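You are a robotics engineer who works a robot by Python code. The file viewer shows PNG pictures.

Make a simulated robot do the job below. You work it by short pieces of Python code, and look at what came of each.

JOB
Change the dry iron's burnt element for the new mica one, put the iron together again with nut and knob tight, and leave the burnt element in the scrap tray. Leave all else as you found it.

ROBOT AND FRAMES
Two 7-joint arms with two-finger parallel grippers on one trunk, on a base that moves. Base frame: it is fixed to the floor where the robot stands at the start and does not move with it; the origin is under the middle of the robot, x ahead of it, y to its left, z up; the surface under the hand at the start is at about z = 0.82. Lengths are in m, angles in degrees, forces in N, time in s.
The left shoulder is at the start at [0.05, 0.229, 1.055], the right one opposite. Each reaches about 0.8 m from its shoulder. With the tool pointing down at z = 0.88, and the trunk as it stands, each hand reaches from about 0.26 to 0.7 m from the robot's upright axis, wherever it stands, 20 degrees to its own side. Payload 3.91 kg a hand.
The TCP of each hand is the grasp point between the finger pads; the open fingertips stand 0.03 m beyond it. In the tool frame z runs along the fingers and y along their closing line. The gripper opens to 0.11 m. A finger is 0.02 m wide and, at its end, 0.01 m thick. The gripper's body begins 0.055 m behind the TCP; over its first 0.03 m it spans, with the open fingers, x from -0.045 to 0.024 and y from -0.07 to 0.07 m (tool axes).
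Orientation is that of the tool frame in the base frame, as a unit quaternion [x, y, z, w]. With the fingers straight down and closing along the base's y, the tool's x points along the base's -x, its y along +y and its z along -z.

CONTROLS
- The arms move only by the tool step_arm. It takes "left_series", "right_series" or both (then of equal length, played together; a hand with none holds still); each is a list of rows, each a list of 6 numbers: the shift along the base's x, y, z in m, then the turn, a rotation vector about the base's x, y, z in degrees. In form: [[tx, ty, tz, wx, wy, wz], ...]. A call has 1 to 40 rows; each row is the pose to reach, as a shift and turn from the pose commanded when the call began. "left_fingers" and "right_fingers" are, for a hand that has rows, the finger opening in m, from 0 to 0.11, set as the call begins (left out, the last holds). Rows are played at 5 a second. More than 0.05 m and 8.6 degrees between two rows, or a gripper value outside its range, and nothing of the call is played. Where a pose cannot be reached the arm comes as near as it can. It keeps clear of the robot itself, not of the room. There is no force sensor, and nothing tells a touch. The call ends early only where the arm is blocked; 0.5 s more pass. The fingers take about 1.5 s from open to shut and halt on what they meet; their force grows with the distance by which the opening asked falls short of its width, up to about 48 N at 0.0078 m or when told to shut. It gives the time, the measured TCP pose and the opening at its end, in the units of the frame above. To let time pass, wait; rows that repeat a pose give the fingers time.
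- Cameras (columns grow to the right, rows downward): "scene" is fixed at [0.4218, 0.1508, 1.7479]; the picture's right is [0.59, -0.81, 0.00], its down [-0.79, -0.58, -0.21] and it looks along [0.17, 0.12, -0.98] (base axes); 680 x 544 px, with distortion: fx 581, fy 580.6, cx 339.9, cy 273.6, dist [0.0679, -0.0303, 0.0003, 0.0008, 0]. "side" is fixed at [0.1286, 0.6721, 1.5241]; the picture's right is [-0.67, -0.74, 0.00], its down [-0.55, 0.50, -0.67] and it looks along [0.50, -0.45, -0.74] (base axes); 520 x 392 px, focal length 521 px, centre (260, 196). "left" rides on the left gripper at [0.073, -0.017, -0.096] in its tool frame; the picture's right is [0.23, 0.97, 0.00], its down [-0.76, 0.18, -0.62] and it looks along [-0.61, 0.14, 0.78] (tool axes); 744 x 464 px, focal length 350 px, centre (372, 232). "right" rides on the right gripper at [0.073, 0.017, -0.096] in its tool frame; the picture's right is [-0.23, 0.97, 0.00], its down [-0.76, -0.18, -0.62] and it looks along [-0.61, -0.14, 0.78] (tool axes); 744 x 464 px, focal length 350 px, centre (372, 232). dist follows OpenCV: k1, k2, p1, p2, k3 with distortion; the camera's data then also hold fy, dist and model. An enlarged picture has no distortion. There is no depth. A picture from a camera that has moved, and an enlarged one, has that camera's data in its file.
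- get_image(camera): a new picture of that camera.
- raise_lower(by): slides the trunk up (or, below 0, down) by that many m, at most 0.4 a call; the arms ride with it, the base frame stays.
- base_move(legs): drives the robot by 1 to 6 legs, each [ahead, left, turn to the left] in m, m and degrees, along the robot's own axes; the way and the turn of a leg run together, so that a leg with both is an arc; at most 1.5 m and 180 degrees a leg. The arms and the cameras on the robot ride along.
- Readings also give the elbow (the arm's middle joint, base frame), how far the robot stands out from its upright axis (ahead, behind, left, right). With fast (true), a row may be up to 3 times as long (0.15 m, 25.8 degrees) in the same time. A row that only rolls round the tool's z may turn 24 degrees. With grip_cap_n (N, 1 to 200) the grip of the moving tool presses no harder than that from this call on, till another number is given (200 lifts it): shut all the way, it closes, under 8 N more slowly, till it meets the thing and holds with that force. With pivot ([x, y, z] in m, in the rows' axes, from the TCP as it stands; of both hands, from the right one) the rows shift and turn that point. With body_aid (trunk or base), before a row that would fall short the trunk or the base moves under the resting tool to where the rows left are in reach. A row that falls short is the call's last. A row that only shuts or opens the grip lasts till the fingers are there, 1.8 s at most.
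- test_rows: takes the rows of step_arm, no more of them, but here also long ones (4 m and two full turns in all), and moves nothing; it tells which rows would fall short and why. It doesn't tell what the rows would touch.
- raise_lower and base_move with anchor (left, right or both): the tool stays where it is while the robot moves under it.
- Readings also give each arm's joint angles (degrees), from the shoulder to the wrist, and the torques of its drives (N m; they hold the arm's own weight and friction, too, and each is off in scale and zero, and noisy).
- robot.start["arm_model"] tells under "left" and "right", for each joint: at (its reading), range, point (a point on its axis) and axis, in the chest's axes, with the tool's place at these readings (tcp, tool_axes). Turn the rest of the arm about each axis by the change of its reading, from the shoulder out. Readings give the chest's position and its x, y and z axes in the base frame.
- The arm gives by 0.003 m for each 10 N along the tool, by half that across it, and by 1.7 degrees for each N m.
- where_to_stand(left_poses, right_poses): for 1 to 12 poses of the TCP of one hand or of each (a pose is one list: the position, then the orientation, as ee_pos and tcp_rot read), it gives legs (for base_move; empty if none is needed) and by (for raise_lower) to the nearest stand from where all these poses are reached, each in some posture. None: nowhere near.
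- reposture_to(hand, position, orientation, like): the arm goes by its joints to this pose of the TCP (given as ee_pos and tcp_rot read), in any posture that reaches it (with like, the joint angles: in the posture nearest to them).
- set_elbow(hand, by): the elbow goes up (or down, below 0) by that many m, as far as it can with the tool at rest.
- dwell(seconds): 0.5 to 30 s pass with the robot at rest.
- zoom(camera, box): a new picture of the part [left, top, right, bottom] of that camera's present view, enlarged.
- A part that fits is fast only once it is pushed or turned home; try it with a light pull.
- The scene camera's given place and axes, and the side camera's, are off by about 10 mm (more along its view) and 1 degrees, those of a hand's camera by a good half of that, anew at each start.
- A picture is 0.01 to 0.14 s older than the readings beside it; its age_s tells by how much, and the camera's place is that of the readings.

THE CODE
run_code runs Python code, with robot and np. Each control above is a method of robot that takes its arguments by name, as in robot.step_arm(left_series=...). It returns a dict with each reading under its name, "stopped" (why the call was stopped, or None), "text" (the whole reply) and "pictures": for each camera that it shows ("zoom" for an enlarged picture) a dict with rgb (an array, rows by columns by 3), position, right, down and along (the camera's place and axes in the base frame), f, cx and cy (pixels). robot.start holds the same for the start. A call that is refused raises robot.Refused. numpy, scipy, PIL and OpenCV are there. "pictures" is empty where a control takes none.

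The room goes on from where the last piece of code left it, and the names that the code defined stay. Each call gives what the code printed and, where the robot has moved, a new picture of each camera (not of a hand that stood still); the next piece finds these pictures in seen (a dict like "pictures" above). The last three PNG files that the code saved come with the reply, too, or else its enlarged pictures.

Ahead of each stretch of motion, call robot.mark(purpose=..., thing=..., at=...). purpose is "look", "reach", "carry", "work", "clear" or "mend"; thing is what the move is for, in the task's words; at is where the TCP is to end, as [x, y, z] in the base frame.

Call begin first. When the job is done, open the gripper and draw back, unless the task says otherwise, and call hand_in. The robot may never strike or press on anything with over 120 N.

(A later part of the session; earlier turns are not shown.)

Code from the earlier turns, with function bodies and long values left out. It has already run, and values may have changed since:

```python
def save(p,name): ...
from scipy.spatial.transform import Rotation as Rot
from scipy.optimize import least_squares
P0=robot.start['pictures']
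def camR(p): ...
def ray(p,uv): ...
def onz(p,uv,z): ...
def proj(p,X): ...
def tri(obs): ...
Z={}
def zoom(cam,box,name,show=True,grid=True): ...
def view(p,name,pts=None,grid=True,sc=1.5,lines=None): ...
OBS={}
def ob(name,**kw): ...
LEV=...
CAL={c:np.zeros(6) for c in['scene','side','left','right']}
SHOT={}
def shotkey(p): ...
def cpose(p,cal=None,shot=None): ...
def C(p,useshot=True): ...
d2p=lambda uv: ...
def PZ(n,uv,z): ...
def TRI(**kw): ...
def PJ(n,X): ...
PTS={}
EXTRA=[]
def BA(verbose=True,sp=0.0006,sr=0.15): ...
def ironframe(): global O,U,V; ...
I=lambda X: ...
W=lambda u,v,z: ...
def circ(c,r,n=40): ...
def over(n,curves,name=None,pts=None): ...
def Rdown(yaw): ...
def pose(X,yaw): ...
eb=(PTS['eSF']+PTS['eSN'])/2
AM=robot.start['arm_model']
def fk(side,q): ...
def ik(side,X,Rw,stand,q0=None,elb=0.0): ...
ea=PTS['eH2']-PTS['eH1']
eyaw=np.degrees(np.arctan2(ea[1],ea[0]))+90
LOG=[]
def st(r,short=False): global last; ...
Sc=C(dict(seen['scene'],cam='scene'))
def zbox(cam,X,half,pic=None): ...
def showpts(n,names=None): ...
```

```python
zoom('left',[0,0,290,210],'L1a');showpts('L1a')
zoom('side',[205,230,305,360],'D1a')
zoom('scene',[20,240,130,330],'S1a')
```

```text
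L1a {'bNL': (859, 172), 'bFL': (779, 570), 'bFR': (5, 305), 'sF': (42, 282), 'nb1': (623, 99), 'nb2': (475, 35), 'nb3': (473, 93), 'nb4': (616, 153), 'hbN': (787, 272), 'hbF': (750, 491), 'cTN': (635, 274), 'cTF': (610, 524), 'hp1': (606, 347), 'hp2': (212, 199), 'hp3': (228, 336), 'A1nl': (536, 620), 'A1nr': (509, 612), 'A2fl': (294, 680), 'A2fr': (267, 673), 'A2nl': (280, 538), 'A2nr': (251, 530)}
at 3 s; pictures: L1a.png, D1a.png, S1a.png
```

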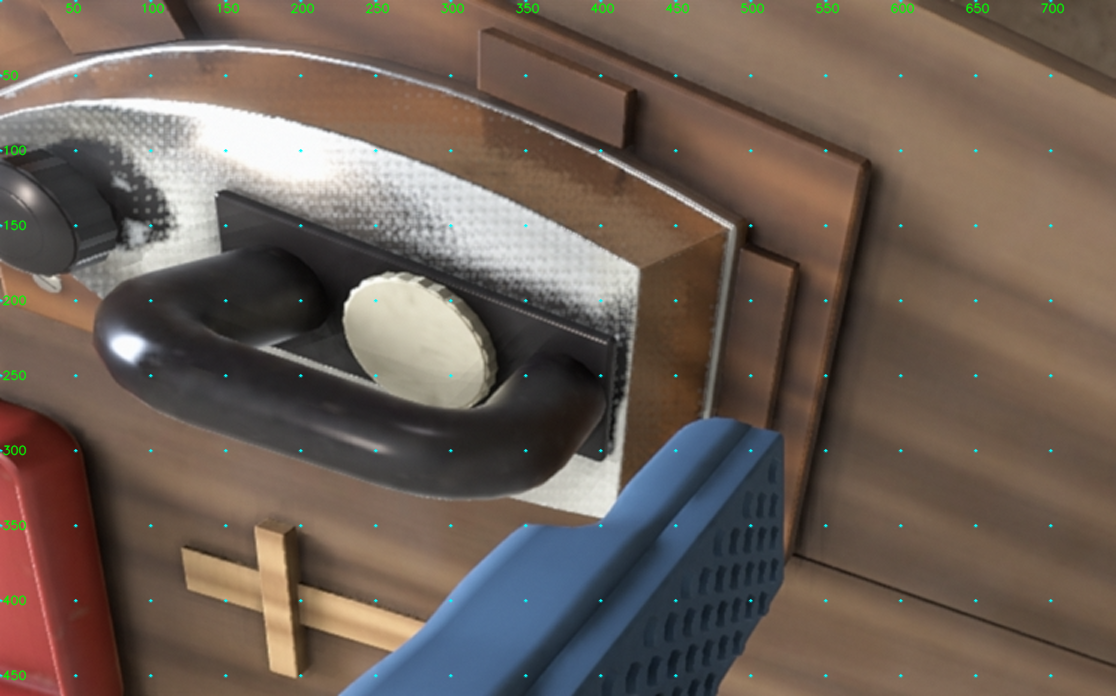

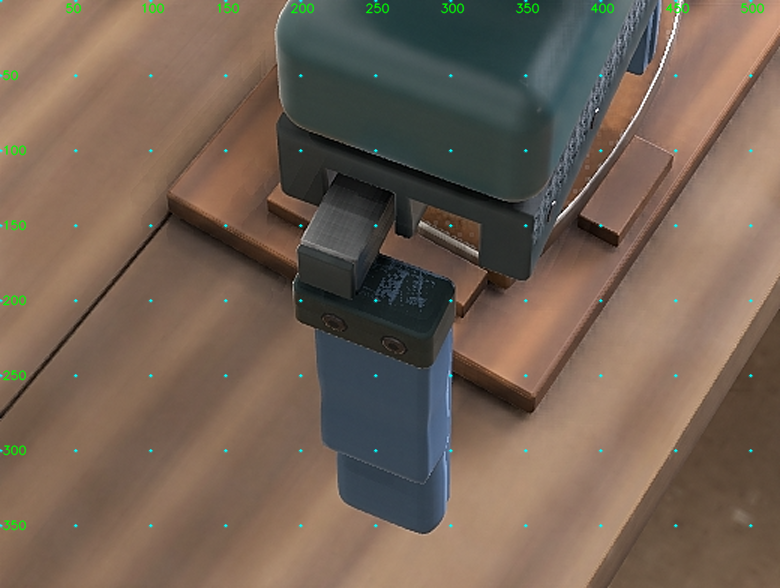

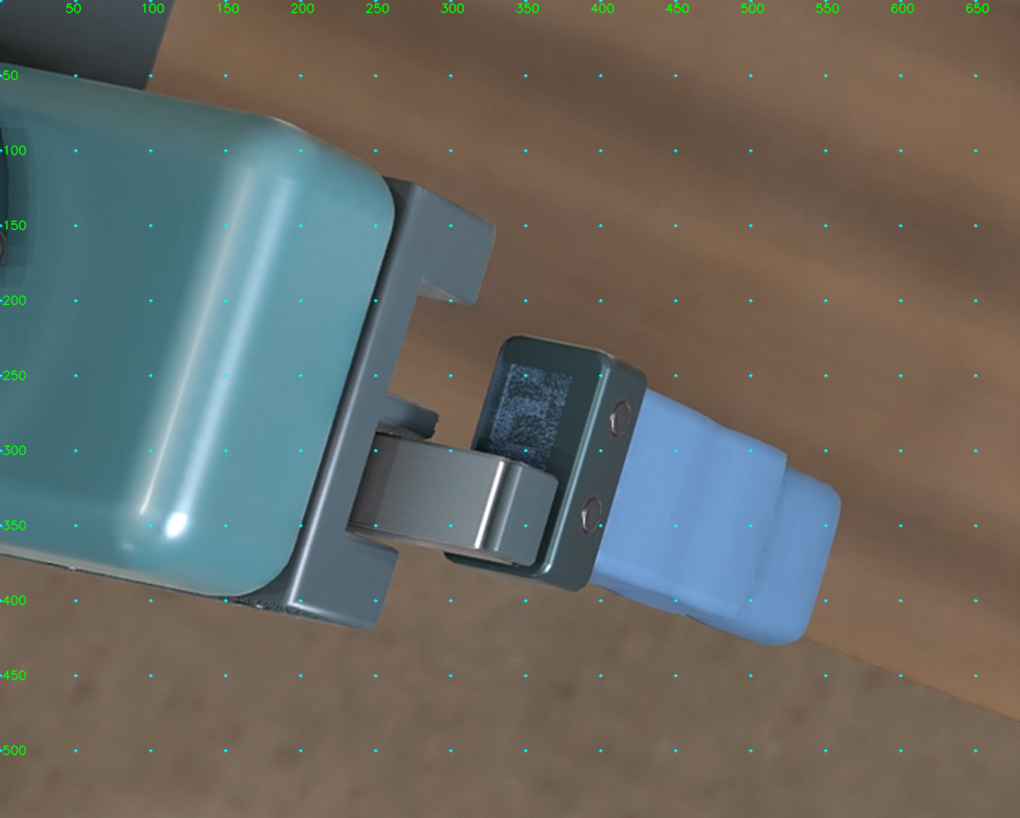

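```python
ob('bFR',R1a=(148,522));ob('bFL',R1a=(948,477));ob('sN',R1a=(105,17));ob('sF',R1a=(185,480));ob('hbN',R1a=(1029,53));ob('cTN',R1a=(990,87));ob('hp1',R1a=(952,205));ob('hp2',R1a=(501,237));ob('hp3',R1a=(499,402))
ob('cTT',R1a=(198,336),S0k=(795,594))
ob('tN1',R1a=(301,62),S0a=(634,630));ob('tN2',R1a=(191,146),S0a=(743,612));ob('tN3',R1a=(231,199),S0a=(735,563));ob('tN4',R1a=(336,120),S0a=(626,579))
ob('tF1',R1a=(333,444),S0k=(691,91));ob('tF2',R1a=(226,394),S0k=(918,355))
LEV['blk']+=['tN1','tN2','tN3','tN4','tF1','tF2'];LEV['ctop']+=['cTT']
ob('B1fl',R1b=(1005,531));ob('B1fr',R1b=(949,537));ob('B1nl',R1b=(819,40));ob('B1nr',R1b=(755,45));ob('B2fl',R1b=(483,567));ob('B2fr',R1b=(428,571));ob('B2nl',R1b=(220,85));ob('B2nr',R1b=(159,91))
ob('A1fl',R1c=(914,541));ob('A1fr',R1c=(855,544));ob('A1nl',R1c=(951,182));ob('A1nr',R1c=(887,185));ob('A2fl',R1c=(361,567));ob('A2fr',R1c=(303,570));ob('A2nl',R1c=(343,213));ob('A2nr',R1c=(277,216))
ob('bNL',L1a=(864,166));ob('nb1',L1a=(629,94));ob('nb2',L1a=(481,32));ob('nb3',L1a=(478,89));ob('nb4',L1a=(622,148));ob('hbN',L1a=(794,267));ob('cTN',L1a=(640,268));ob('cTF',L1a=(615,518));ob('hp1',L1a=(609,343));ob('hp2',L1a=(217,197));ob('A2nl',L1a=(285,534));ob('A2nr',L1a=(255,526));ob('A2fl',L1a=(296,678));ob('A2fr',L1a=(269,671))
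ob('bNL',D1a=(534,397));ob('bFL',D1a=(167,197));ob('nb1',D1a=(617,234));ob('nb2',D1a=(673,154));ob('nb3',D1a=(637,136));ob('nb4',D1a=(580,216))
del OBS['bNR']['R0a']
s=BA(sp=0.001);ironframe()
for n in ['bNL','bFL','bFR','bNR','cTN','cTF','cTT','eH1','eH2']: print(n,PTS[n],I(PTS[n]))
for rd,pics in((robot.start,P0),(last,seen)):
    for sd in('left','right'):
        Rt=Rot.from_quat(rd[sd+'_tcp_rot']).as_matrix();p=pics[sd]
        ch=np.array(rd['chest axes']).T
        print(sd,Rt.T@(p['position']-np.array(rd[sd+'_ee_pos'])),np.degrees(Rot.from_matrix(Rt.T@camR(p)).as_rotvec()),'fk',ch@fk(sd,rd[sd+'_joint angles'])[0]+rd['chest position']-rd[sd+'_ee_pos'])
print(Z['R1a']['position'],Z['R1b']['position'],seen['right']['position'],last['right_ee_pos'],last['right_tcp_rot'])
```

```text
cost 48.853443860972824 413
scene [ 1.7883  4.3209 -3.7472] [-0.2344  0.149   0.1549]
side [-1.9697 -0.8486  5.3387] [ 0.1788 -0.2599  0.2907]
left [0.4224 0.9906 2.184 ] [ 0.3207 -0.0081 -0.6105]
right [-3.895  -3.6072 -7.9481] [ 0.0413  0.1225 -0.2863]
('left', np.float64(0.2642), np.float64(0.4268), np.float64(1.2184)) [0.59 0.17 0.14] [ 0.04 -0.02 -0.02]
('left', np.float64(0.2693), np.float64(0.3387), np.float64(1.1589)) [-0.5   0.14 -0.15] [-0.08  0.07  0.08]
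('right', np.float64(0.3379), np.float64(0.0835), np.float64(1.0964)) [-0.16  0.53  0.12] [-0.04 -0.01 -0.  ]
('right', np.float64(0.4336), np.float64(0.2253), np.float64(1.1568)) [ 0.07 -0.79 -0.1 ] [0.02 0.03 0.04]
D0a rms 1.05 worst bFR [-3.3 -0.5]
D0b rms 0.33 worst eN [ 0.4 -0.6]
D0c rms 0.5 worst A2nl [-1.  0.]
D1a rms 0.73 worst nb3 [-1.2 -1. ]
L0a rms 0.68 worst nb1 [-0.1  1.6]
L0b rms 0.42 worst B1nr [-0.7 -0.8]
L1a rms 0.6 worst hp2 [ 0.2 -1.3]
R0a rms 0.47 worst nb2 [-0.3  0.9]
R0b rms 0.43 worst B2nr [-0.8  0.5]
R1a rms 0.53 worst bFL [ 1.  -1.4]
R1b rms 0.53 worst B2fl [-0.3 -1.2]
R1c rms 0.68 worst A2nr [0.4 1.7]
S0a rms 0.68 worst nb2 [-2.   0.4]
S0b rms 0.57 worst A2nl [-0.9  1.4]
S0c rms 0.36 worst B2nr [-0.8  0. ]
S0d rms 0.21 worst eN [-0.4 -0.3]
S0k rms 0.66 worst tF1 [0.7 0.8]
bNL [0.3964 0.3853 0.8294] [-0.0409 -0.0742  0.8294]
bFL [0.5393 0.4248 0.8292] [-0.041   0.074   0.8292]
bFR [0.6054 0.1848 0.8294] [0.208  0.074  0.8294]
bNR [0.4626 0.1453 0.8294] [ 0.2081 -0.0742  0.8294]
cTN [0.4395 0.355  0.8835] [-0.0001 -0.0407  0.8835]
cTF [0.5181 0.3763 0.8834] [0.0001 0.0407 0.8834]
cTT [0.5248 0.1978 0.8835] [ 0.174  -0.0003  0.8835]
eH1 [0.9544 0.0101 0.8219] [0.4691 0.364  0.8219]
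eH2 [ 0.9897 -0.0501  0.822 ] [0.5366 0.3821 0.822 ]
left [ 0.071  -0.0176 -0.0954] [-32.555  -25.796   73.8867] fk [ 0.0001 -0.0012  0.0001]
right [ 0.0731  0.0176 -0.0953] [-27.4661 -34.485   98.7365] fk [-0.0004 -0.0001  0.    ]
left [ 0.0726 -0.0175 -0.0952] [-32.6494 -25.7351  73.7663] fk [-0.0005  0.0005  0.0004]
right [ 0.0723  0.0195 -0.0969] [-27.4716 -34.6643  98.6991] fk [-0.0007  0.0017  0.001 ]
[0.4336 0.2253 1.1568] [0.4336 0.2253 1.1568] [0.4336 0.2253 1.1568] [0.5075, 0.2375, 1.0599] [-0.212, 0.977, 0.0, 0.0]
at 3 s; pictures: none, as the robot has not moved
```

```python
MT={'left':np.array([0.0725,-0.0175,-0.0955]),'right':np.array([0.0725,0.0175,-0.0955])}
def nominalR(sd):
    s=1 if sd=='right' else -1
    al=np.array([-0.607,-s*0.1415,0.782]);al/=np.linalg.norm(al); rt=np.array([-s*0.227,0.974,0]);rt-=al*(rt@al);rt/=np.linalg.norm(rt)
    return np.c_[rt,np.cross(al,rt),al]
MR={s:nominalR(s) for s in MT}
def toolcam(n,cal=None):
    p=Z[n] if isinstance(n,str) else n;sd=p['cam'];d=(cal or CAL)[sd];R=MR[sd];t=MT[sd]+R@d[:3];R=R@Rot.from_rotvec(d[3:]).as_matrix()
    q={k:v for k,v in p.items() if k!='_R'};q.update(position=t,right=R[:,0],down=R[:,1],along=R[:,2]);return q
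def fing(g,s): return np.array([[.01,s*g/2,-.02],[.01,s*g/2,.03],[-.01,s*g/2,.03],[-.01,s*g/2,-.02]])
def overT(n,curves,pts=None):
    q=toolcam(n);view(Z[n],n,lines=[proj(q,c)-.5 for c in curves],pts=None if pts is None else proj(q,pts)-.5,grid=False)
zoom('right',[190,185,310,300],'Rf1',False);zoom('right',[490,130,610,245],'Rf2',False)
for n in('Rf1','Rf2'): overT(n,[fing(.11,1),fing(.11,-1)])
zoom('left',[150,110,270,225],'Lf1',False);zoom('left',[470,180,590,295],'Lf2',False)
for n in('Lf1',): overT(n,[fing(.11,1),fing(.11,-1)])
```

```text
at 3 s; pictures: Rf1.png, Rf2.png, Lf1.png
```

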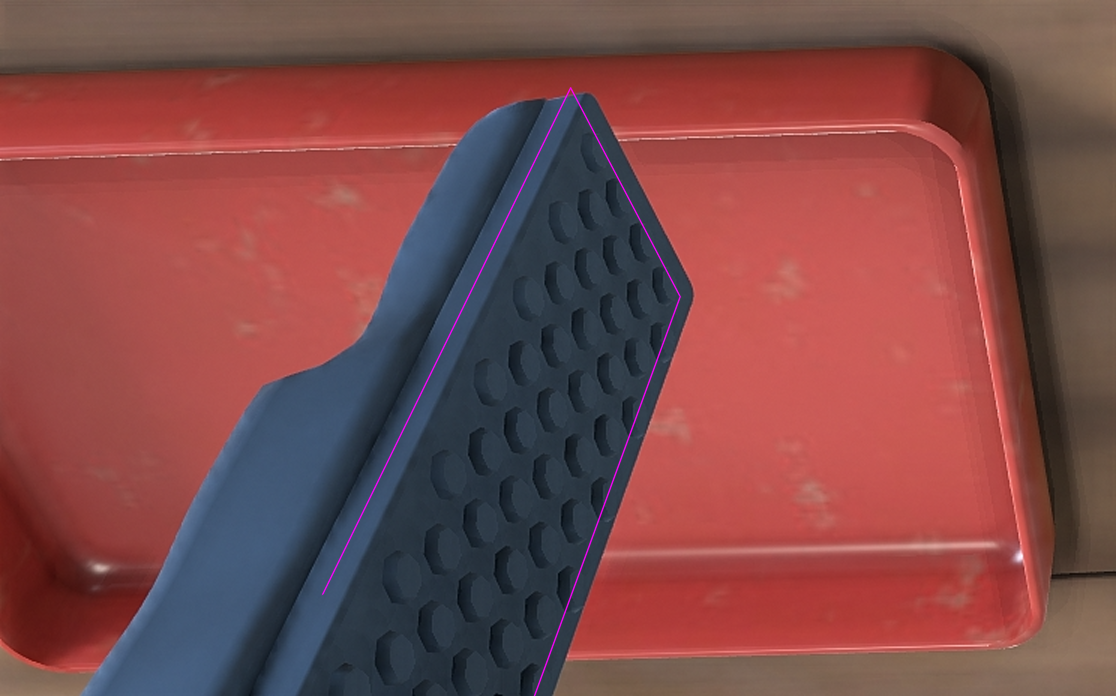

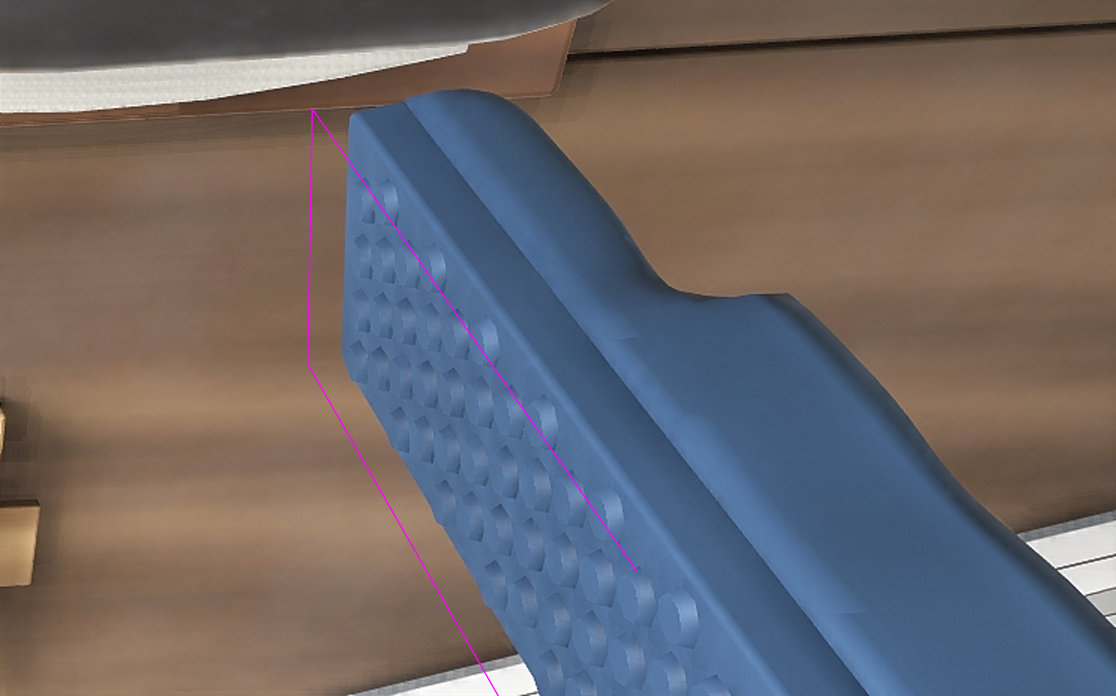

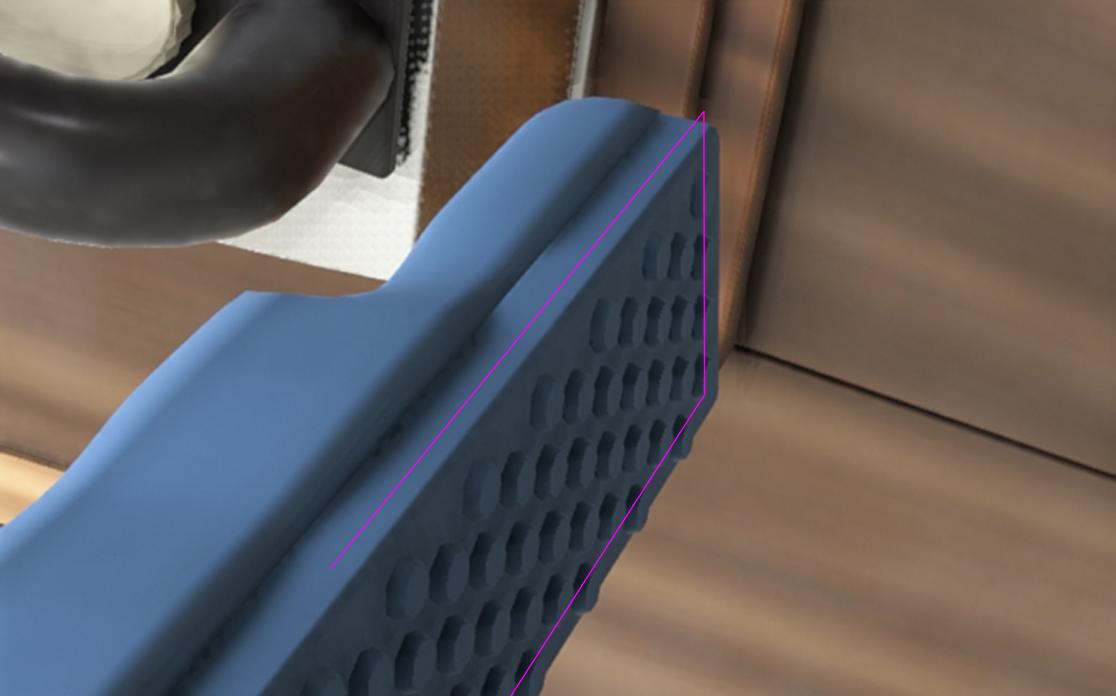

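```python
overT('Lf2',[fing(.11,1),fing(.11,-1)])
```

```text
at 3 s; pictures: Lf2.png
```

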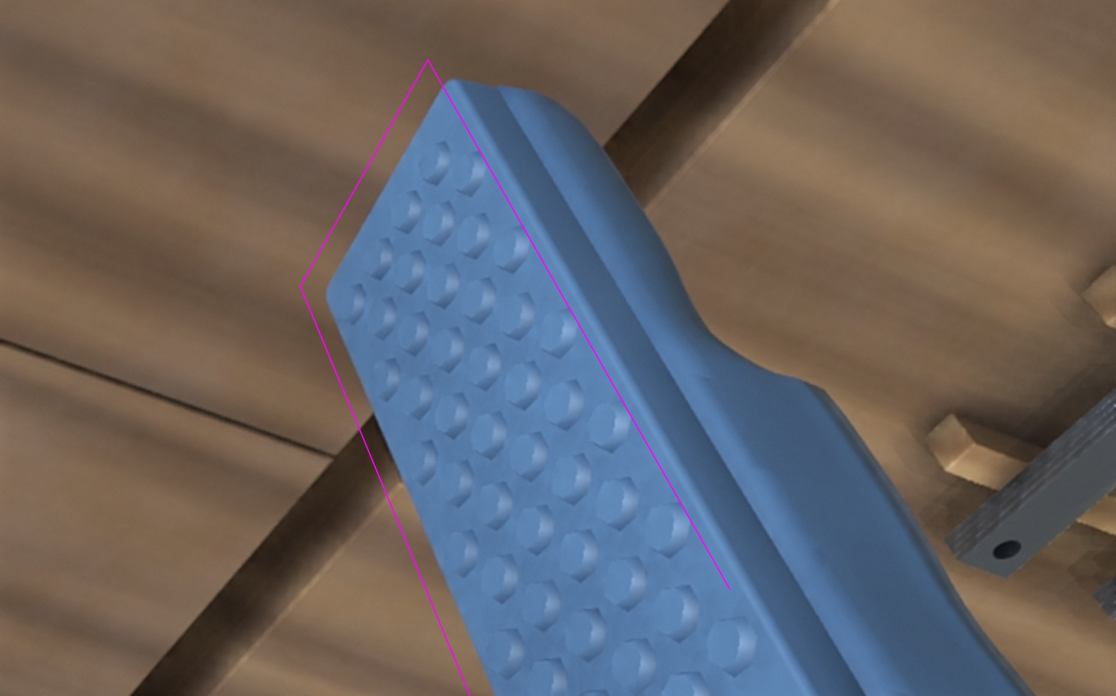

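```python
robot.mark(purpose='reach',thing='the dry iron (stand at the bench)',at=[0.595,0.277,1.06])
r=st(robot.base_move(legs=[[0.095,0.0,0]]))
```

```text
t: 4.7
left_ee_pos: [0.4079, 0.5119, 1.125]
left_tcp_rot: [-0.212, 0.977, 0.001, 0.001]
left_finger_gap: 0.1099
left_joint angles: [-3.7, 119.2, 24.9, 111.9, 124.7, -96.0, 31.4]
left_joint torques: [5.73, 8.07, 4.84, -3.57, 0.01, 0.04, -0.01]
left_elbow: [0.113, 0.5309, 1.2708]
right_ee_pos: [0.5936, 0.2772, 1.061]
right_tcp_rot: [-0.212, 0.977, 0.0, 0.0]
right_finger_gap: 0.11
right_joint angles: [90.4, -1.7, -64.7, 82.1, 86.7, -115.1, 83.2]
right_joint torques: [11.25, 0.33, 3.72, 0.18, -0.12, 0.07, 0.11]
right_elbow: [0.6563, 0.0138, 1.1272]
trunk travel left (down, up): [-0.334, 0.169]
robot x, y, heading: [0.2456, 0.0466, 24.4]
stands out: [0.456, 0.295, 0.569, 0.295]
chest position: [0.2458, 0.0463, 1.114]
chest axes: [[0.9106, 0.4132, 0.0003], [-0.4132, 0.9106, 0.0], [-0.0003, -0.0001, 1.0]]
at 5 s; pictures: scene, right, left, side
```

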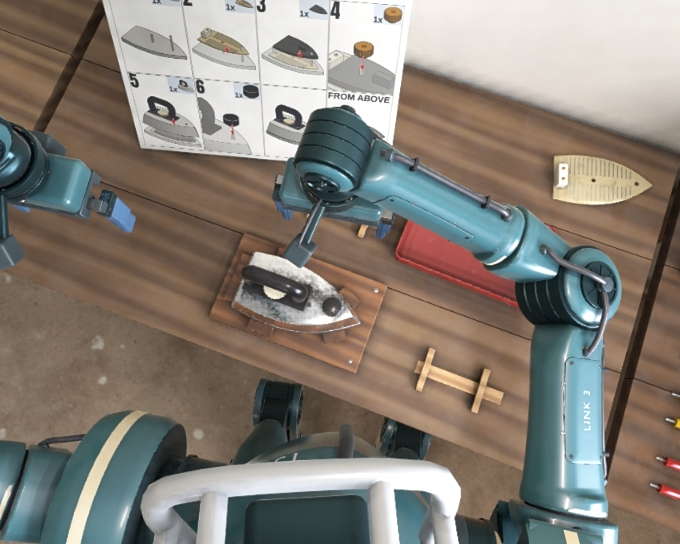

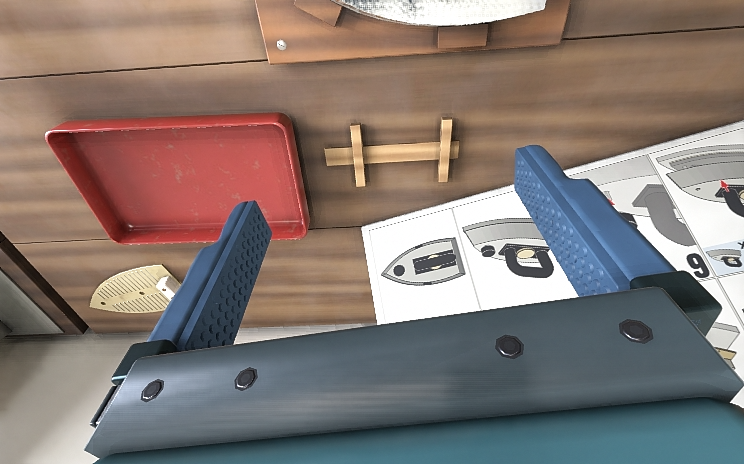

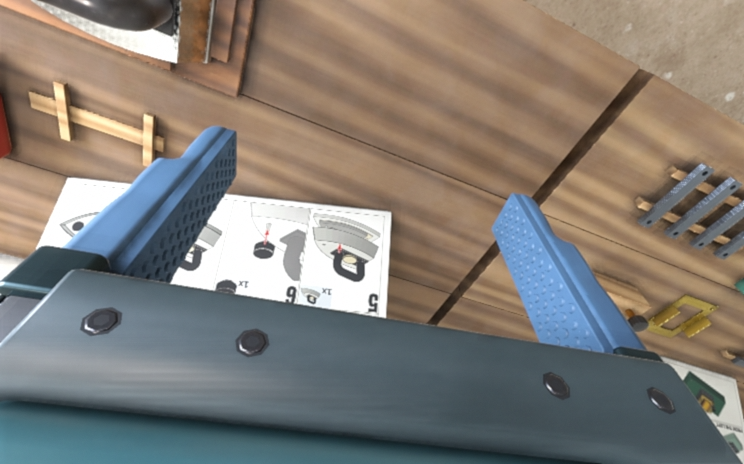

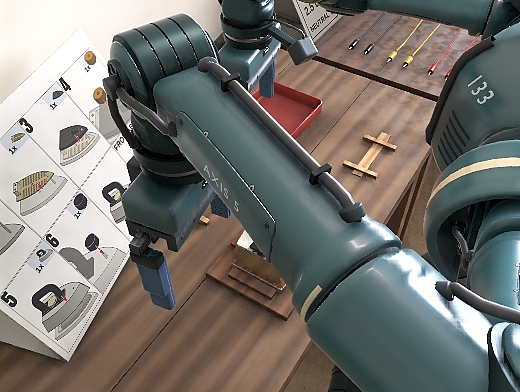

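```python
zoom('right',[250,0,580,200],'R2a');showpts('R2a')
zoom('right',[75,245,195,325],'R2b');showpts('R2b')
zoom('left',[10,0,280,175],'L2a');showpts('L2a')
```

```text
R2a {'bFL': (1043, 153), 'bFR': (67, 225), 'sF': (107, 161), 'cTF': (990, 38), 'A1fl': (667, 618), 'A1fr': (637, 620), 'A1nl': (683, 409), 'A1nr': (649, 411), 'A2fl': (390, 634), 'A2fr': (361, 636), 'A2nl': (372, 428), 'A2nr': (339, 431), 'tF1': (285, 100), 'tF2': (148, 27)}
R2b {'eF': (1096, 486), 'eN': (796, 182), 'eT': (177, 546), 'eH1': (626, 428), 'eH2': (292, 517), 'eSF': (894, 473), 'eSN': (818, 400)}
L2a {'bFL': (925, 389), 'hbF': (885, 251), 'cTF': (687, 252), 'A1fl': (584, 670), 'A1fr': (551, 659), 'A1nl': (591, 469), 'A1nr': (555, 456), 'A2fl': (261, 564), 'A2fr': (225, 553), 'A2nl': (236, 341), 'A2nr': (195, 327)}
at 5 s; pictures: R2a.png, R2b.png, L2a.png
```

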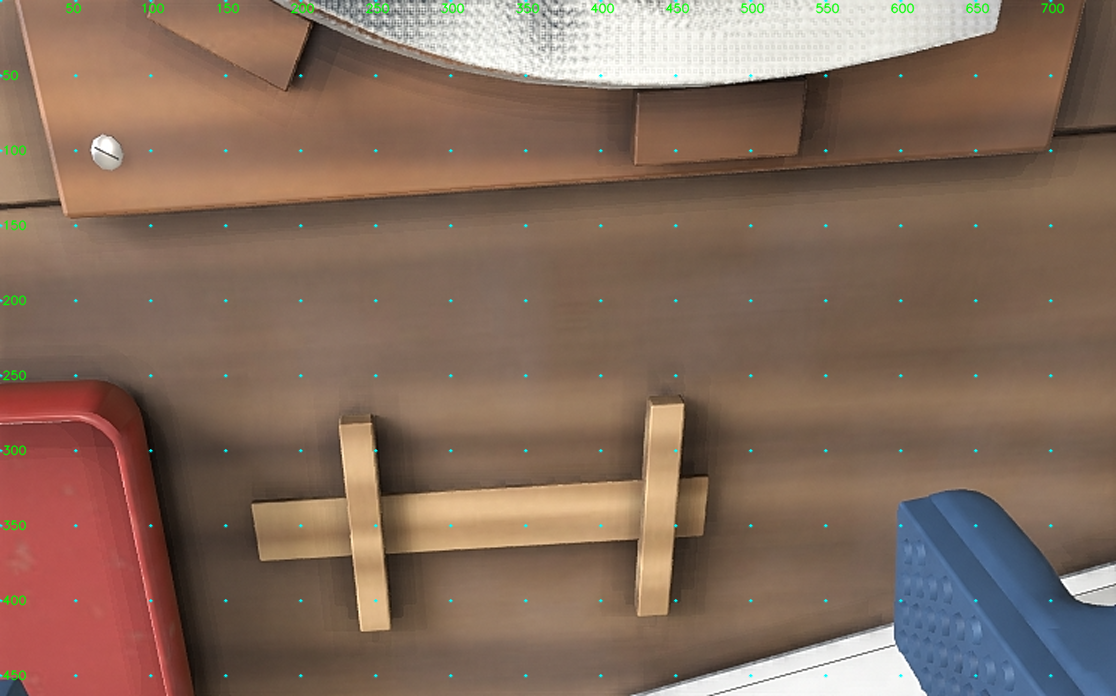

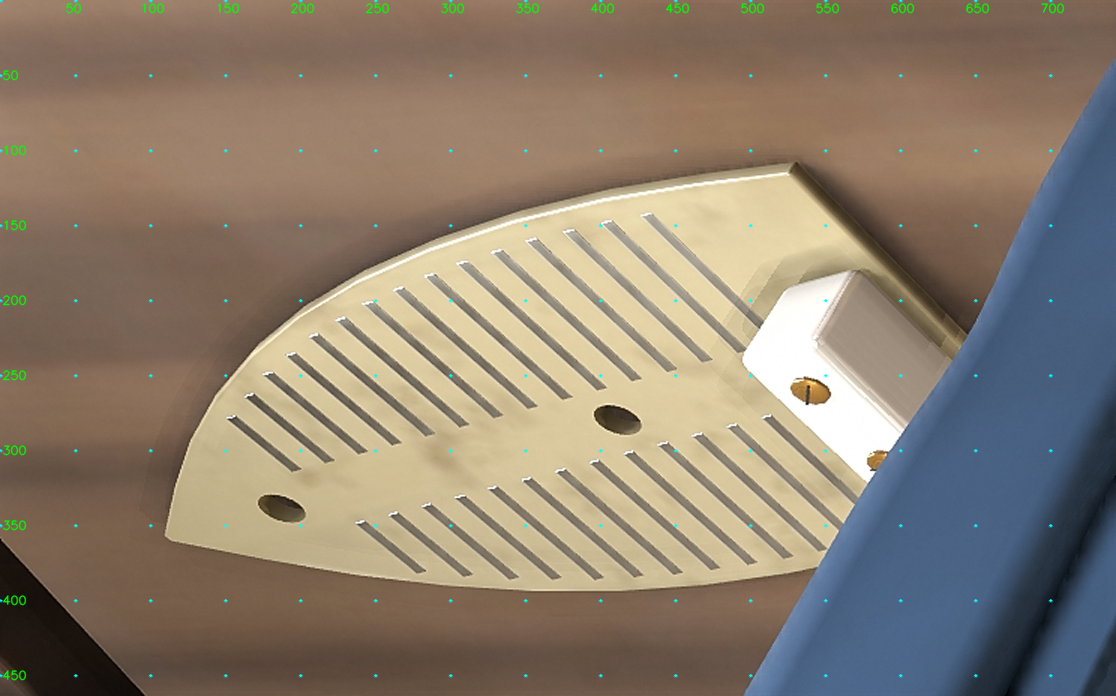

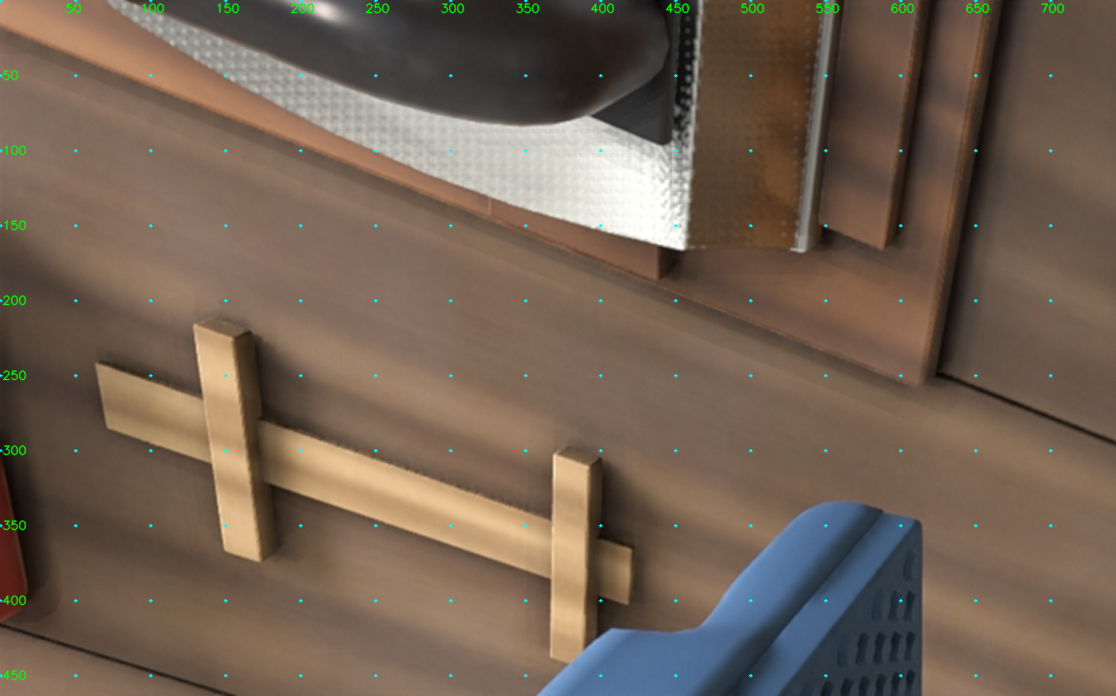

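```python
ob('bFL',R2a=(1047,149));ob('bFR',R2a=(65,218));ob('sF',R2a=(106,152));ob('cTF',R2a=(996,31));ob('tF1',R2a=(286,91));ob('tF2',R2a=(146,17))
ob('A1fl',R2a=(667,614));ob('A1fr',R2a=(637,616));ob('A1nl',R2a=(683,403));ob('A1nr',R2a=(648,405));ob('A2fl',R2a=(389,630));ob('A2fr',R2a=(360,632));ob('A2nl',R2a=(372,421));ob('A2nr',R2a=(339,423))
ob('eN',R2b=(791,173));ob('eT',R2b=(165,539));ob('eH1',R2b=(617,419));ob('eH2',R2b=(282,508));ob('eSN',R2b=(810,391))
ob('bFL',L2a=(922,386));ob('hbF',L2a=(884,249));ob('cTF',L2a=(686,249));ob('A1fr',L2a=(550,656));ob('A1nl',L2a=(589,466));ob('A1nr',L2a=(553,455));ob('A2fl',L2a=(260,562));ob('A2fr',L2a=(223,550));ob('A2nl',L2a=(235,338));ob('A2nr',L2a=(193,325))
MS=[]
def fuse(p,rd):
    sd=p['cam']
    if sd not in MT or 'raw' in p: return
    Rt=Rot.from_quat(rd[sd+'_tcp_rot']);t=np.array(rd[sd+'_ee_pos'])
    Rc=camR(p);p['raw']=(np.array(p['position']),Rc)
    MS.append((sd,Rt.inv().apply(p['position']-t),Rt.as_matrix().T@Rc))
    R2=Rot.from_matrix(np.array([Rt.as_matrix(),Rc@MR[sd].T])).mean()
    t2=(t+p['position']-R2.apply(MT[sd]))/2
    p['tool']=(t2,R2);R=R2.as_matrix()@MR[sd]
    p.update(position=t2+R2.apply(MT[sd]),right=R[:,0],down=R[:,1],along=R[:,2]);p.pop('_R',None)
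for n,p in Z.items():
    if p['cam'] in MT: fuse(p,{'0':robot.start,'1':LOG[0],'2':LOG[1],'f':LOG[0]}[n[1]])
for sd in MT:
    print(sd,np.mean([m[1] for m in MS if m[0]==sd],0),np.degrees(Rot.from_matrix([MR[sd].T@m[2] for m in MS if m[0]==sd]).as_rotvec().mean(0)))
SHOT.clear()
_zoom0=zoom
def zoom(cam,box,name,show=True,grid=True):
    p=_zoom0(cam,box,name,show,grid);fuse(p,last);return p
FOBS=[('Rf1',.11,-1,1,(588,92)),('Rf1',.11,-1,-1,(695,293)),('Rf2',.11,1,1,(351,112)),('Rf2',.11,1,-1,(343,362)),('Lf1',.11,-1,1,(718,127)),('Lf1',.11,-1,-1,(718,400)),('Lf2',.11,1,1,(451,77)),('Lf2',.11,1,-1,(325,293))]
FP=np.array([0.0097,0.0003,0.03])
def fres(cal,sh,pt):
    # finger corner residuals, shared shape solved linearly
    A=[];b=[]
    for n,g,sy,sx,uv in FOBS:
        p=Z[n];d=cal[p['cam']];R=MR[p['cam']];t=MT[p['cam']]+R@d[:3];R=R@Rot.from_rotvec(d[3:]).as_matrix()
        q=(d2p(uv)-[p['cx'],p['cy']])/p['f']
        for k in(0,1):
            nn=(R[:,k]-q[k]*R[:,2])/0.00025
            A.append(nn*[sx,sy,1]);b.append(nn@(t-[0,sy*g/2,0]))
    A+=list(np.diag([1/.0005,1/.0006,1/.0006]));b+=[.0098/.0005,.0003/.0006,.03/.0006]
    A=np.array(A);b=np.array(b);x=np.linalg.lstsq(A,b,rcond=None)[0];FP[:]=x
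    return A@x-b
EXTRA[:]=[fres]
s=BA(sp=0.0006,sr=0.1);ironframe();print(FP,fres(CAL,0,0))
for n in ['bNL','bFL','bFR','bNR','cTN','cTF','cTT','eH1','eH2']: print(n,PTS[n],I(PTS[n]))
print('knob',PZ('S0k',(459,435),PTS['cTN'][2]+.019),TRI(S0k=(459,431),R1a=(332,356)))
```

```text
left [ 0.0717 -0.0177 -0.0951] [-0.0142  0.058   0.0582]
right [ 0.073   0.0188 -0.0963] [-0.0567 -0.0107  0.0184]
cost 56.91014921200863 502
scene [ 3.5022  3.9179 -4.48  ] [-0.3045  0.1625  0.0986]
side [-1.1874 -0.717   5.8044] [ 0.1972 -0.2637  0.2277]
left [-1.1868  0.1804  2.5411] [ 0.3139  0.0799 -0.6119]
right [-5.8036 -3.7427 -7.0588] [ 0.0329  0.1555 -0.3521]
('left', np.float64(0.2642), np.float64(0.4268), np.float64(1.2185)) [0.12 0.2  0.06] [ 0.03 -0.   -0.02]
('left', np.float64(0.2686), np.float64(0.3387), np.float64(1.1589)) [-0.   -0.25 -0.19] [-0.07  0.03  0.03]
('left', np.float64(0.3499), np.float64(0.4654), np.float64(1.2197)) [ 0.04 -0.02  0.03] [0.01 0.   0.01]
('right', np.float64(0.3382), np.float64(0.0834), np.float64(1.0965)) [-0.05  0.17 -0.14] [-0.    0.02 -0.02]
('right', np.float64(0.4339), np.float64(0.2243), np.float64(1.1561)) [-0.25 -0.04  0.49] [0.02 0.02 0.02]
('right', np.float64(0.5191), np.float64(0.2631), np.float64(1.1568)) [ 0.14 -0.02 -0.22] [ 0.02 -0.02  0.01]
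D0a rms 1.08 worst bFR [-3.3 -0.6]
D0b rms 0.32 worst eT [ 0.3 -0.6]
D0c rms 0.52 worst A2nr [0.8 0.8]
D1a rms 0.72 worst nb3 [-1.1 -1. ]
L0a rms 0.7 worst nb1 [-0.2  1.6]
L0b rms 0.4 worst B1nr [-0.6 -0.8]
L1a rms 0.61 worst hp2 [ 0.2 -1.3]
L2a rms 0.36 worst A1nr [ 0.1 -0.9]
R0a rms 0.47 worst nb2 [-0.3  1. ]
R0b rms 0.41 worst B2nr [-0.7  0.5]
R1a rms 0.52 worst bFL [ 1.2 -1. ]
R1b rms 0.51 worst B2fl [-0.4 -1.1]
R1c rms 0.65 worst A1nr [-1.   1.3]
R2a rms 0.57 worst A2nr [-0.1  1.4]
R2b rms 0.41 worst eN [-1.  -0.4]
S0a rms 0.7 worst nb2 [-2.   0.3]
S0b rms 0.62 worst A2nl [-1.1  1.6]
S0c rms 0.36 worst B2nr [-0.8  0. ]
S0d rms 0.36 worst eN [-0.9 -0.8]
S0k rms 0.84 worst tF2 [0.4 1.6]
[0.0097 0.0003 0.03  ] [ 0.3685 -0.0349 -0.2871  0.5047 -0.1458  0.0524 -0.1048 -0.5235  0.1108 -0.1287 -0.1163 -0.0233 -0.0267 -0.238   0.1419  0.3444 -0.2895  0.0025
 -0.0407]
bNL [0.3967 0.3837 0.8276] [-0.0409 -0.0744  0.8276]
bFL [0.54   0.4235 0.8275] [-0.041   0.0743  0.8275]
bFR [0.6065 0.1828 0.8276] [0.2087 0.0743 0.8276]
bNR [0.4632 0.1431 0.8276] [ 0.2087 -0.0744  0.8276]
cTN [0.44   0.3533 0.8819] [-0.     -0.0408  0.8819]
cTF [0.5187 0.375  0.8819] [0.     0.0408 0.8819]
cTT [0.5256 0.1958 0.8819] [ 0.1745 -0.0003  0.8819]
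eH1 [0.9563 0.0081 0.8202] [0.4703 0.3649 0.8202]
eH2 [ 0.9919 -0.0523  0.8202] [0.5379 0.3831 0.8202]
knob [0.517  0.2277 0.9009] (array([0.5172, 0.2276, 0.9015]), [array([1.2, 1.4]), array([0.7, 0.4])])
at 5 s; pictures: none, as the robot has not moved
```

```python
def yawof(R):
    y=R.as_matrix()[:,1]; return np.degrees(np.arctan2(-y[0],y[1]))
def tiltof(R):
    z=R.as_matrix()[:,2]; return np.degrees(z[:2])
CMD={}
for sd,n in(('right','R2a'),('left','L2a')):
    t,R=Z[n]['tool'];e=SHOT[shotkey(Z[n])]
    CMD[sd]=dict(p=t+e[:3],yaw=yawof(R),tilt=np.zeros(3))
print(CMD)
def Rcmd(c): return Rot.from_rotvec(c['tilt'],degrees=True)*Rdown(c['yaw'])
def smooth(n,ease=True):
    s=np.arange(1,n+1)/n
    return (0.5*s+0.5*(3*s*s-2*s**3)) if ease and n>2 else s
def path(sd,wps,v=0.03,w=8.0,n=None,rnd=0.03):
    """wps: list of (xyz,yaw). returns list of (p,yaw) along a rounded polyline"""
    c=CMD[sd];Q=[np.r_[c['p'],c['yaw']]]+[np.r_[p,y] for p,y in wps]
    ln=lambda a,b:max(np.linalg.norm((b-a)[:3])/v,abs((b-a)[3])/w,1e-6)
    dense=[Q[0]]
    for i in range(1,len(Q)):
        if i<len(Q)-1 and rnd>0:
            d1=np.linalg.norm((Q[i]-Q[i-1])[:3])+1e-9;d2=np.linalg.norm((Q[i+1]-Q[i])[:3])+1e-9
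            a=Q[i]+(Q[i-1]-Q[i])*min(.45,rnd/d1);b=Q[i]+(Q[i+1]-Q[i])*min(.45,rnd/d2)
            for t in np.linspace(0,1,9): dense.append((1-t)**2*a+2*t*(1-t)*Q[i]+t*t*b)
        else: dense.append(Q[i])
    dense=np.array(dense);T=np.r_[0,np.cumsum([ln(a,b) for a,b in zip(dense[:-1],dense[1:])])]
    if n is None: n=max(1,int(np.ceil(T[-1]*1.22)))
    s=smooth(n)*T[-1]
    return np.array([np.interp(s,T,dense[:,k]) for k in range(4)]).T
def rows_of(sd,P):
    c=CMD[sd];return [[float(x) for x in np.r_[q[:3]-c['p'],0,0,q[3]-c['yaw']]] for q in P]
def test(sd,wps):
    r=robot.test_rows(**{sd+'_series':rows_of(sd,[np.r_[p,y] for p,y in wps])});print(r['text'])
KN=np.array([0.5171,0.2277,0]);zz=lambda z:np.array([0,0,z])
YU=np.degrees(np.arctan2(U[1],U[0]));YV=YU+90;print(YU,YV)
test('right',[(KN+zz(.98),-40),(KN+zz(.9165),-40),(KN+zz(.9165),60),(KN+zz(.9165),160),(KN+zz(.9165),260),(KN+zz(.9165),285),(KN+zz(.9165),295),(KN+zz(.9165),305)])
test('right',[(KN+zz(.98),-40),(KN+zz(.9165),-40),(KN+zz(.9165),-50),(KN+zz(.9165),-60)])
test('left',[(W(-.15,0,1.04),YU),(W(.06,0,1.02),YU),(W(.06,0,.95),YU),(W(.06,0,1.01),YU),(W(-.22,0,1.01),YU),(W(-.22,0,.93),YU)])
eb=(PTS['eSF']+PTS['eSN'])/2
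test('right',[(eb+zz(.1),30),(eb+zz(.016),30),(eb+zz(.1),30),(W(.01,0,.95),15),(W(.01,0,.87),15)])
```

```text
{'right': {'p': array([0.5925, 0.2771, 1.0611]), 'yaw': np.float64(24.41573042975103), 'tilt': array([0., 0., 0.])}, 'left': {'p': array([0.4087, 0.5116, 1.1243]), 'yaw': np.float64(24.536634142796963), 'tilt': array([0., 0., 0.])}}
-74.552470890255 15.447529109745005
right hand would fall short: row 8 (row 8: joint 7 at its end (1 is at the shoulder); short by 0.001 m and 7.0 degrees; another posture of the arm reaches the last pose; with body_aid the robot looks for a place from which the rows are in reach)
every row is in reach
left hand would fall short: row 3, 4 (row 3: the arm would meet the other arm; short by 0.067 m and 0.0 degrees; another posture of the arm reaches the last pose; with body_aid the robot looks for a place from which the rows are in reach)
every row is in reach
at 5 s; pictures: scene, side
```

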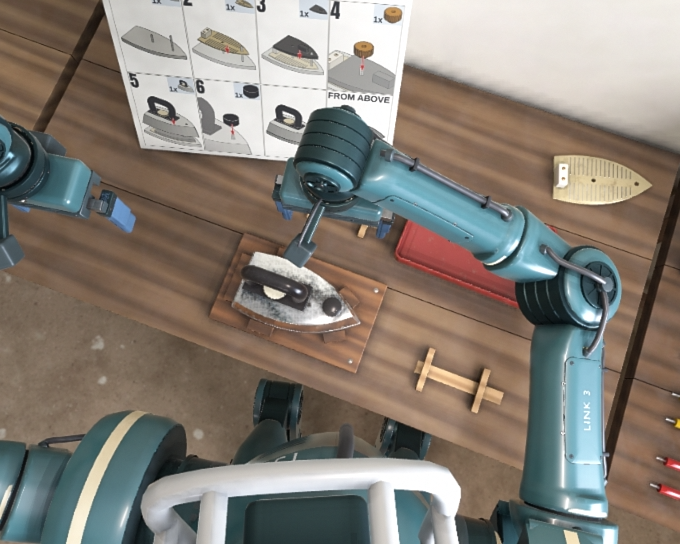

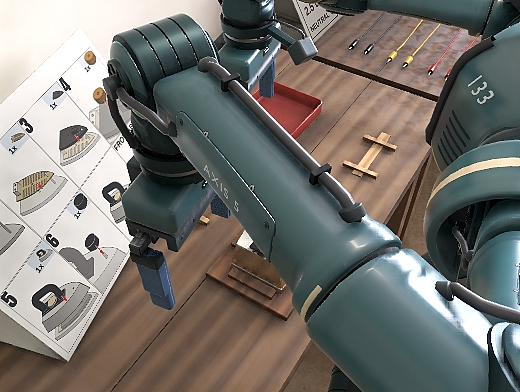

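```python
HIST=[]
def brief(r,sds):
    if r.get('stopped'): print('STOPPED:',r['stopped']); print(r['text'])
    for sd in sds:
        R=Rot.from_quat(r[sd+'_tcp_rot']);c=CMD[sd]
        print(sd,'t',r['t'],'pos',r[sd+'_ee_pos'],'err mm',np.round((np.array(r[sd+'_ee_pos'])-c['p'])*1000,1),'yaw %.1f err %.1f'%(c['yaw'],(yawof(R)-c['yaw']+180)%360-180),'tilt',np.round(tiltof(R),2),'gap',r[sd+'_finger_gap'],'\n   q',r[sd+'_joint angles'],'tq',r[sd+'_joint torques'],'chest z',r['chest position'][2])
def play(P,fingers={},quiet=False,**kw):
    global last
    args=dict(kw)
    for sd in P: args[sd+'_series']=rows_of(sd,P[sd])
    for sd in fingers: args[sd+'_fingers']=float(fingers[sd])
    r=robot.step_arm(**args);last=r
    for sd in P: CMD[sd]['p']=np.array(P[sd][-1][:3]);CMD[sd]['yaw']=float(P[sd][-1][3])
    LOG.append({k:v for k,v in r.items() if k not in('pictures','text')});LOG[-1]['cmd']={s:dict(CMD[s]) for s in CMD}
    if not quiet or r.get('stopped'): brief(r,P)
    if r.get('stopped'): raise RuntimeError('stopped')
    return r
def go(sd,wps,f=None,quiet=False,cap=None,**kw):
    return play({sd:path(sd,wps,**kw)},{} if f is None else {sd:f},quiet,**({} if cap is None else dict(grip_cap_n=cap)))
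def go2(wr,wl,fr=None,fl=None,**kw):
    n=max(len(path('right',wr,**kw)),len(path('left',wl,**kw)))
    return play({'right':path('right',wr,n=n,**kw),'left':path('left',wl,n=n,**kw)},{k:v for k,v in(('right',fr),('left',fl)) if v is not None})
def grip(sd,f,cap=None,quiet=False):
    c=CMD[sd];return play({sd:[np.r_[c['p'],c['yaw']]]},{sd:f},quiet,**({} if cap is None else dict(grip_cap_n=cap)))
def mark(purpose,thing,at): robot.mark(purpose=purpose,thing=thing,at=[round(float(x),4) for x in at])
mark('reach','knob',KN+zz(.9165))
r=go2([(KN+zz(1.0),-30),(KN+zz(.955),-40)],[(W(-.17,0,1.0),YU)],fr=.044,fl=.05,w=6.9)
```

```text
right t 8.7 pos [0.5151, 0.2279, 0.9548] err mm [-2.   0.2 -0.2] yaw -40.0 err 0.0 tilt [ 0.11 -0.04] gap 0.044 
   q [96.5, 6.4, -89.7, 107.5, 96.4, -89.2, 165.5] tq [9.72, 0.75, 4.08, -0.87, -0.27, 0.15, 0.1] chest z 1.1118
left t 8.7 pos [0.4342, 0.5275, 0.9993] err mm [ 0.2 -0.5 -0.7] yaw -74.6 err 0.1 tilt [-0.14 -0.18] gap 0.0506 
   q [-24.7, 110.5, 29.0, 116.6, 108.1, -84.4, -64.0] tq [6.84, 8.11, 5.74, -2.45, 0.05, 0.13, 0.05] chest z 1.1118
at 9 s; pictures: scene, right, left, side
```

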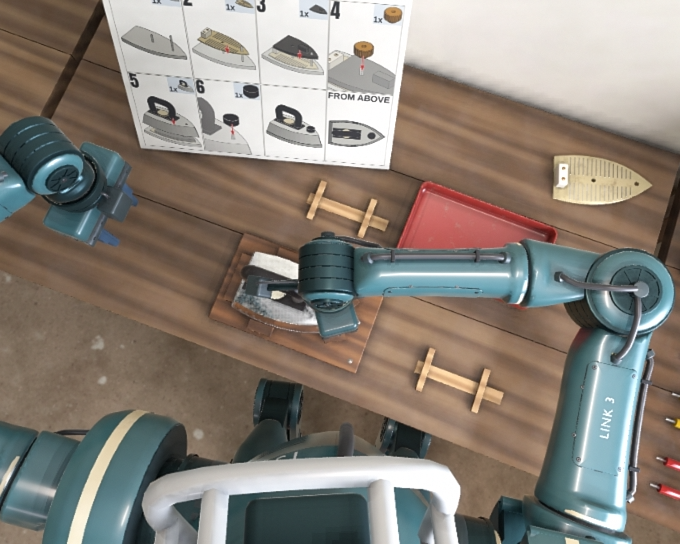

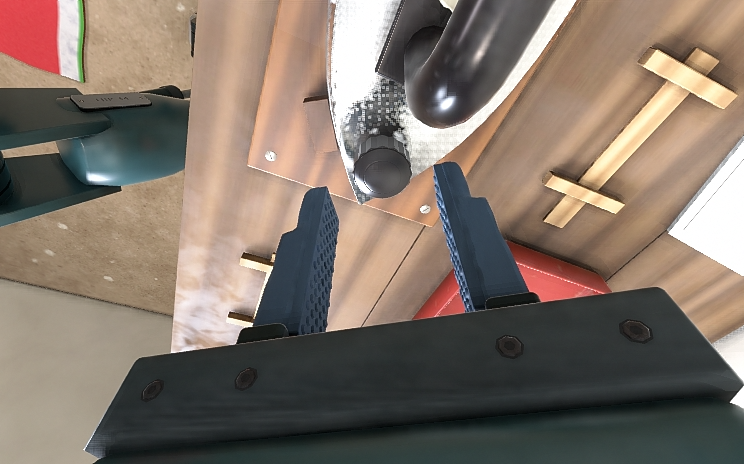

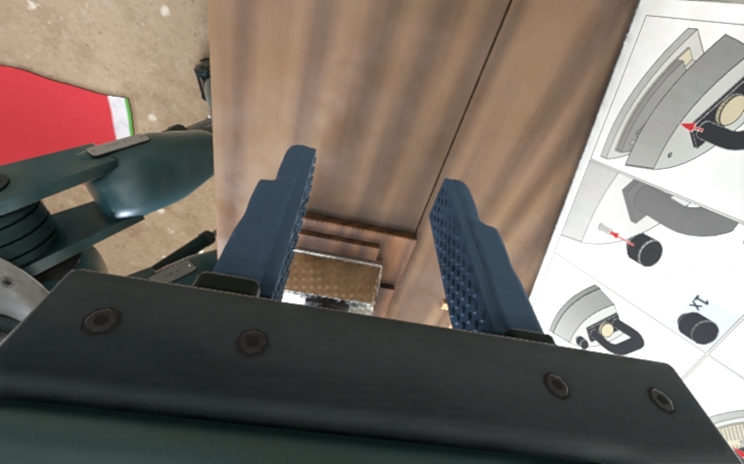

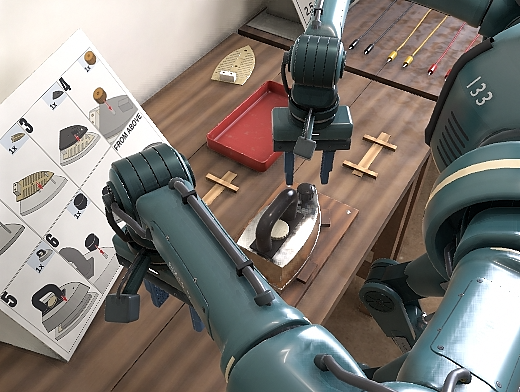

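```python
zoom('right',[235,50,495,240],'R3a');showpts('R3a')
zoom('right',[530,30,744,240],'R3b');showpts('R3b')
zoom('side',[265,140,365,230],'D3a');showpts('D3a')
print(Z['R3a']['tool'][0]-CMD['right']['p'])
```

```text
R3a {'bFR': (810, 646), 'bNR': (134, 421), 'sN': (218, 386), 'sF': (783, 581), 'hp2': (611, 76), 'hp3': (885, 195), 'cTT': (545, 560), 'tN1': (335, 188), 'tN2': (381, 374), 'tN3': (463, 361), 'tN4': (425, 175), 'tF1': (852, 388), 'tF2': (700, 489)}
R3b {'bFR': (88, 650), 'sF': (63, 592), 'hp3': (156, 243), 'A1fl': (1102, 212), 'A1fr': (1054, 258), 'A1nl': (833, 61), 'A1nr': (789, 115), 'A2fl': (726, 576), 'A2fr': (695, 607), 'A2nl': (489, 477), 'A2nr': (461, 512), 'man': (869, 673), 'tF1': (126, 417)}
D3a {'bFR': (200, 249), 'bNR': (677, 459), 'sN': (607, 469), 'sF': (219, 295), 'hp2': (315, 488), 'hp3': (181, 425), 'B1fl': (573, 149), 'B1fr': (587, 129), 'cTT': (387, 291), 'tN1': (491, 549), 'tN2': (486, 451), 'tN3': (429, 450), 'tN4': (432, 547), 'tF1': (167, 400), 'tF2': (276, 356)}
[-0.0026  0.0008 -0.0009]
at 9 s; pictures: R3a.png, R3b.png, D3a.png
```

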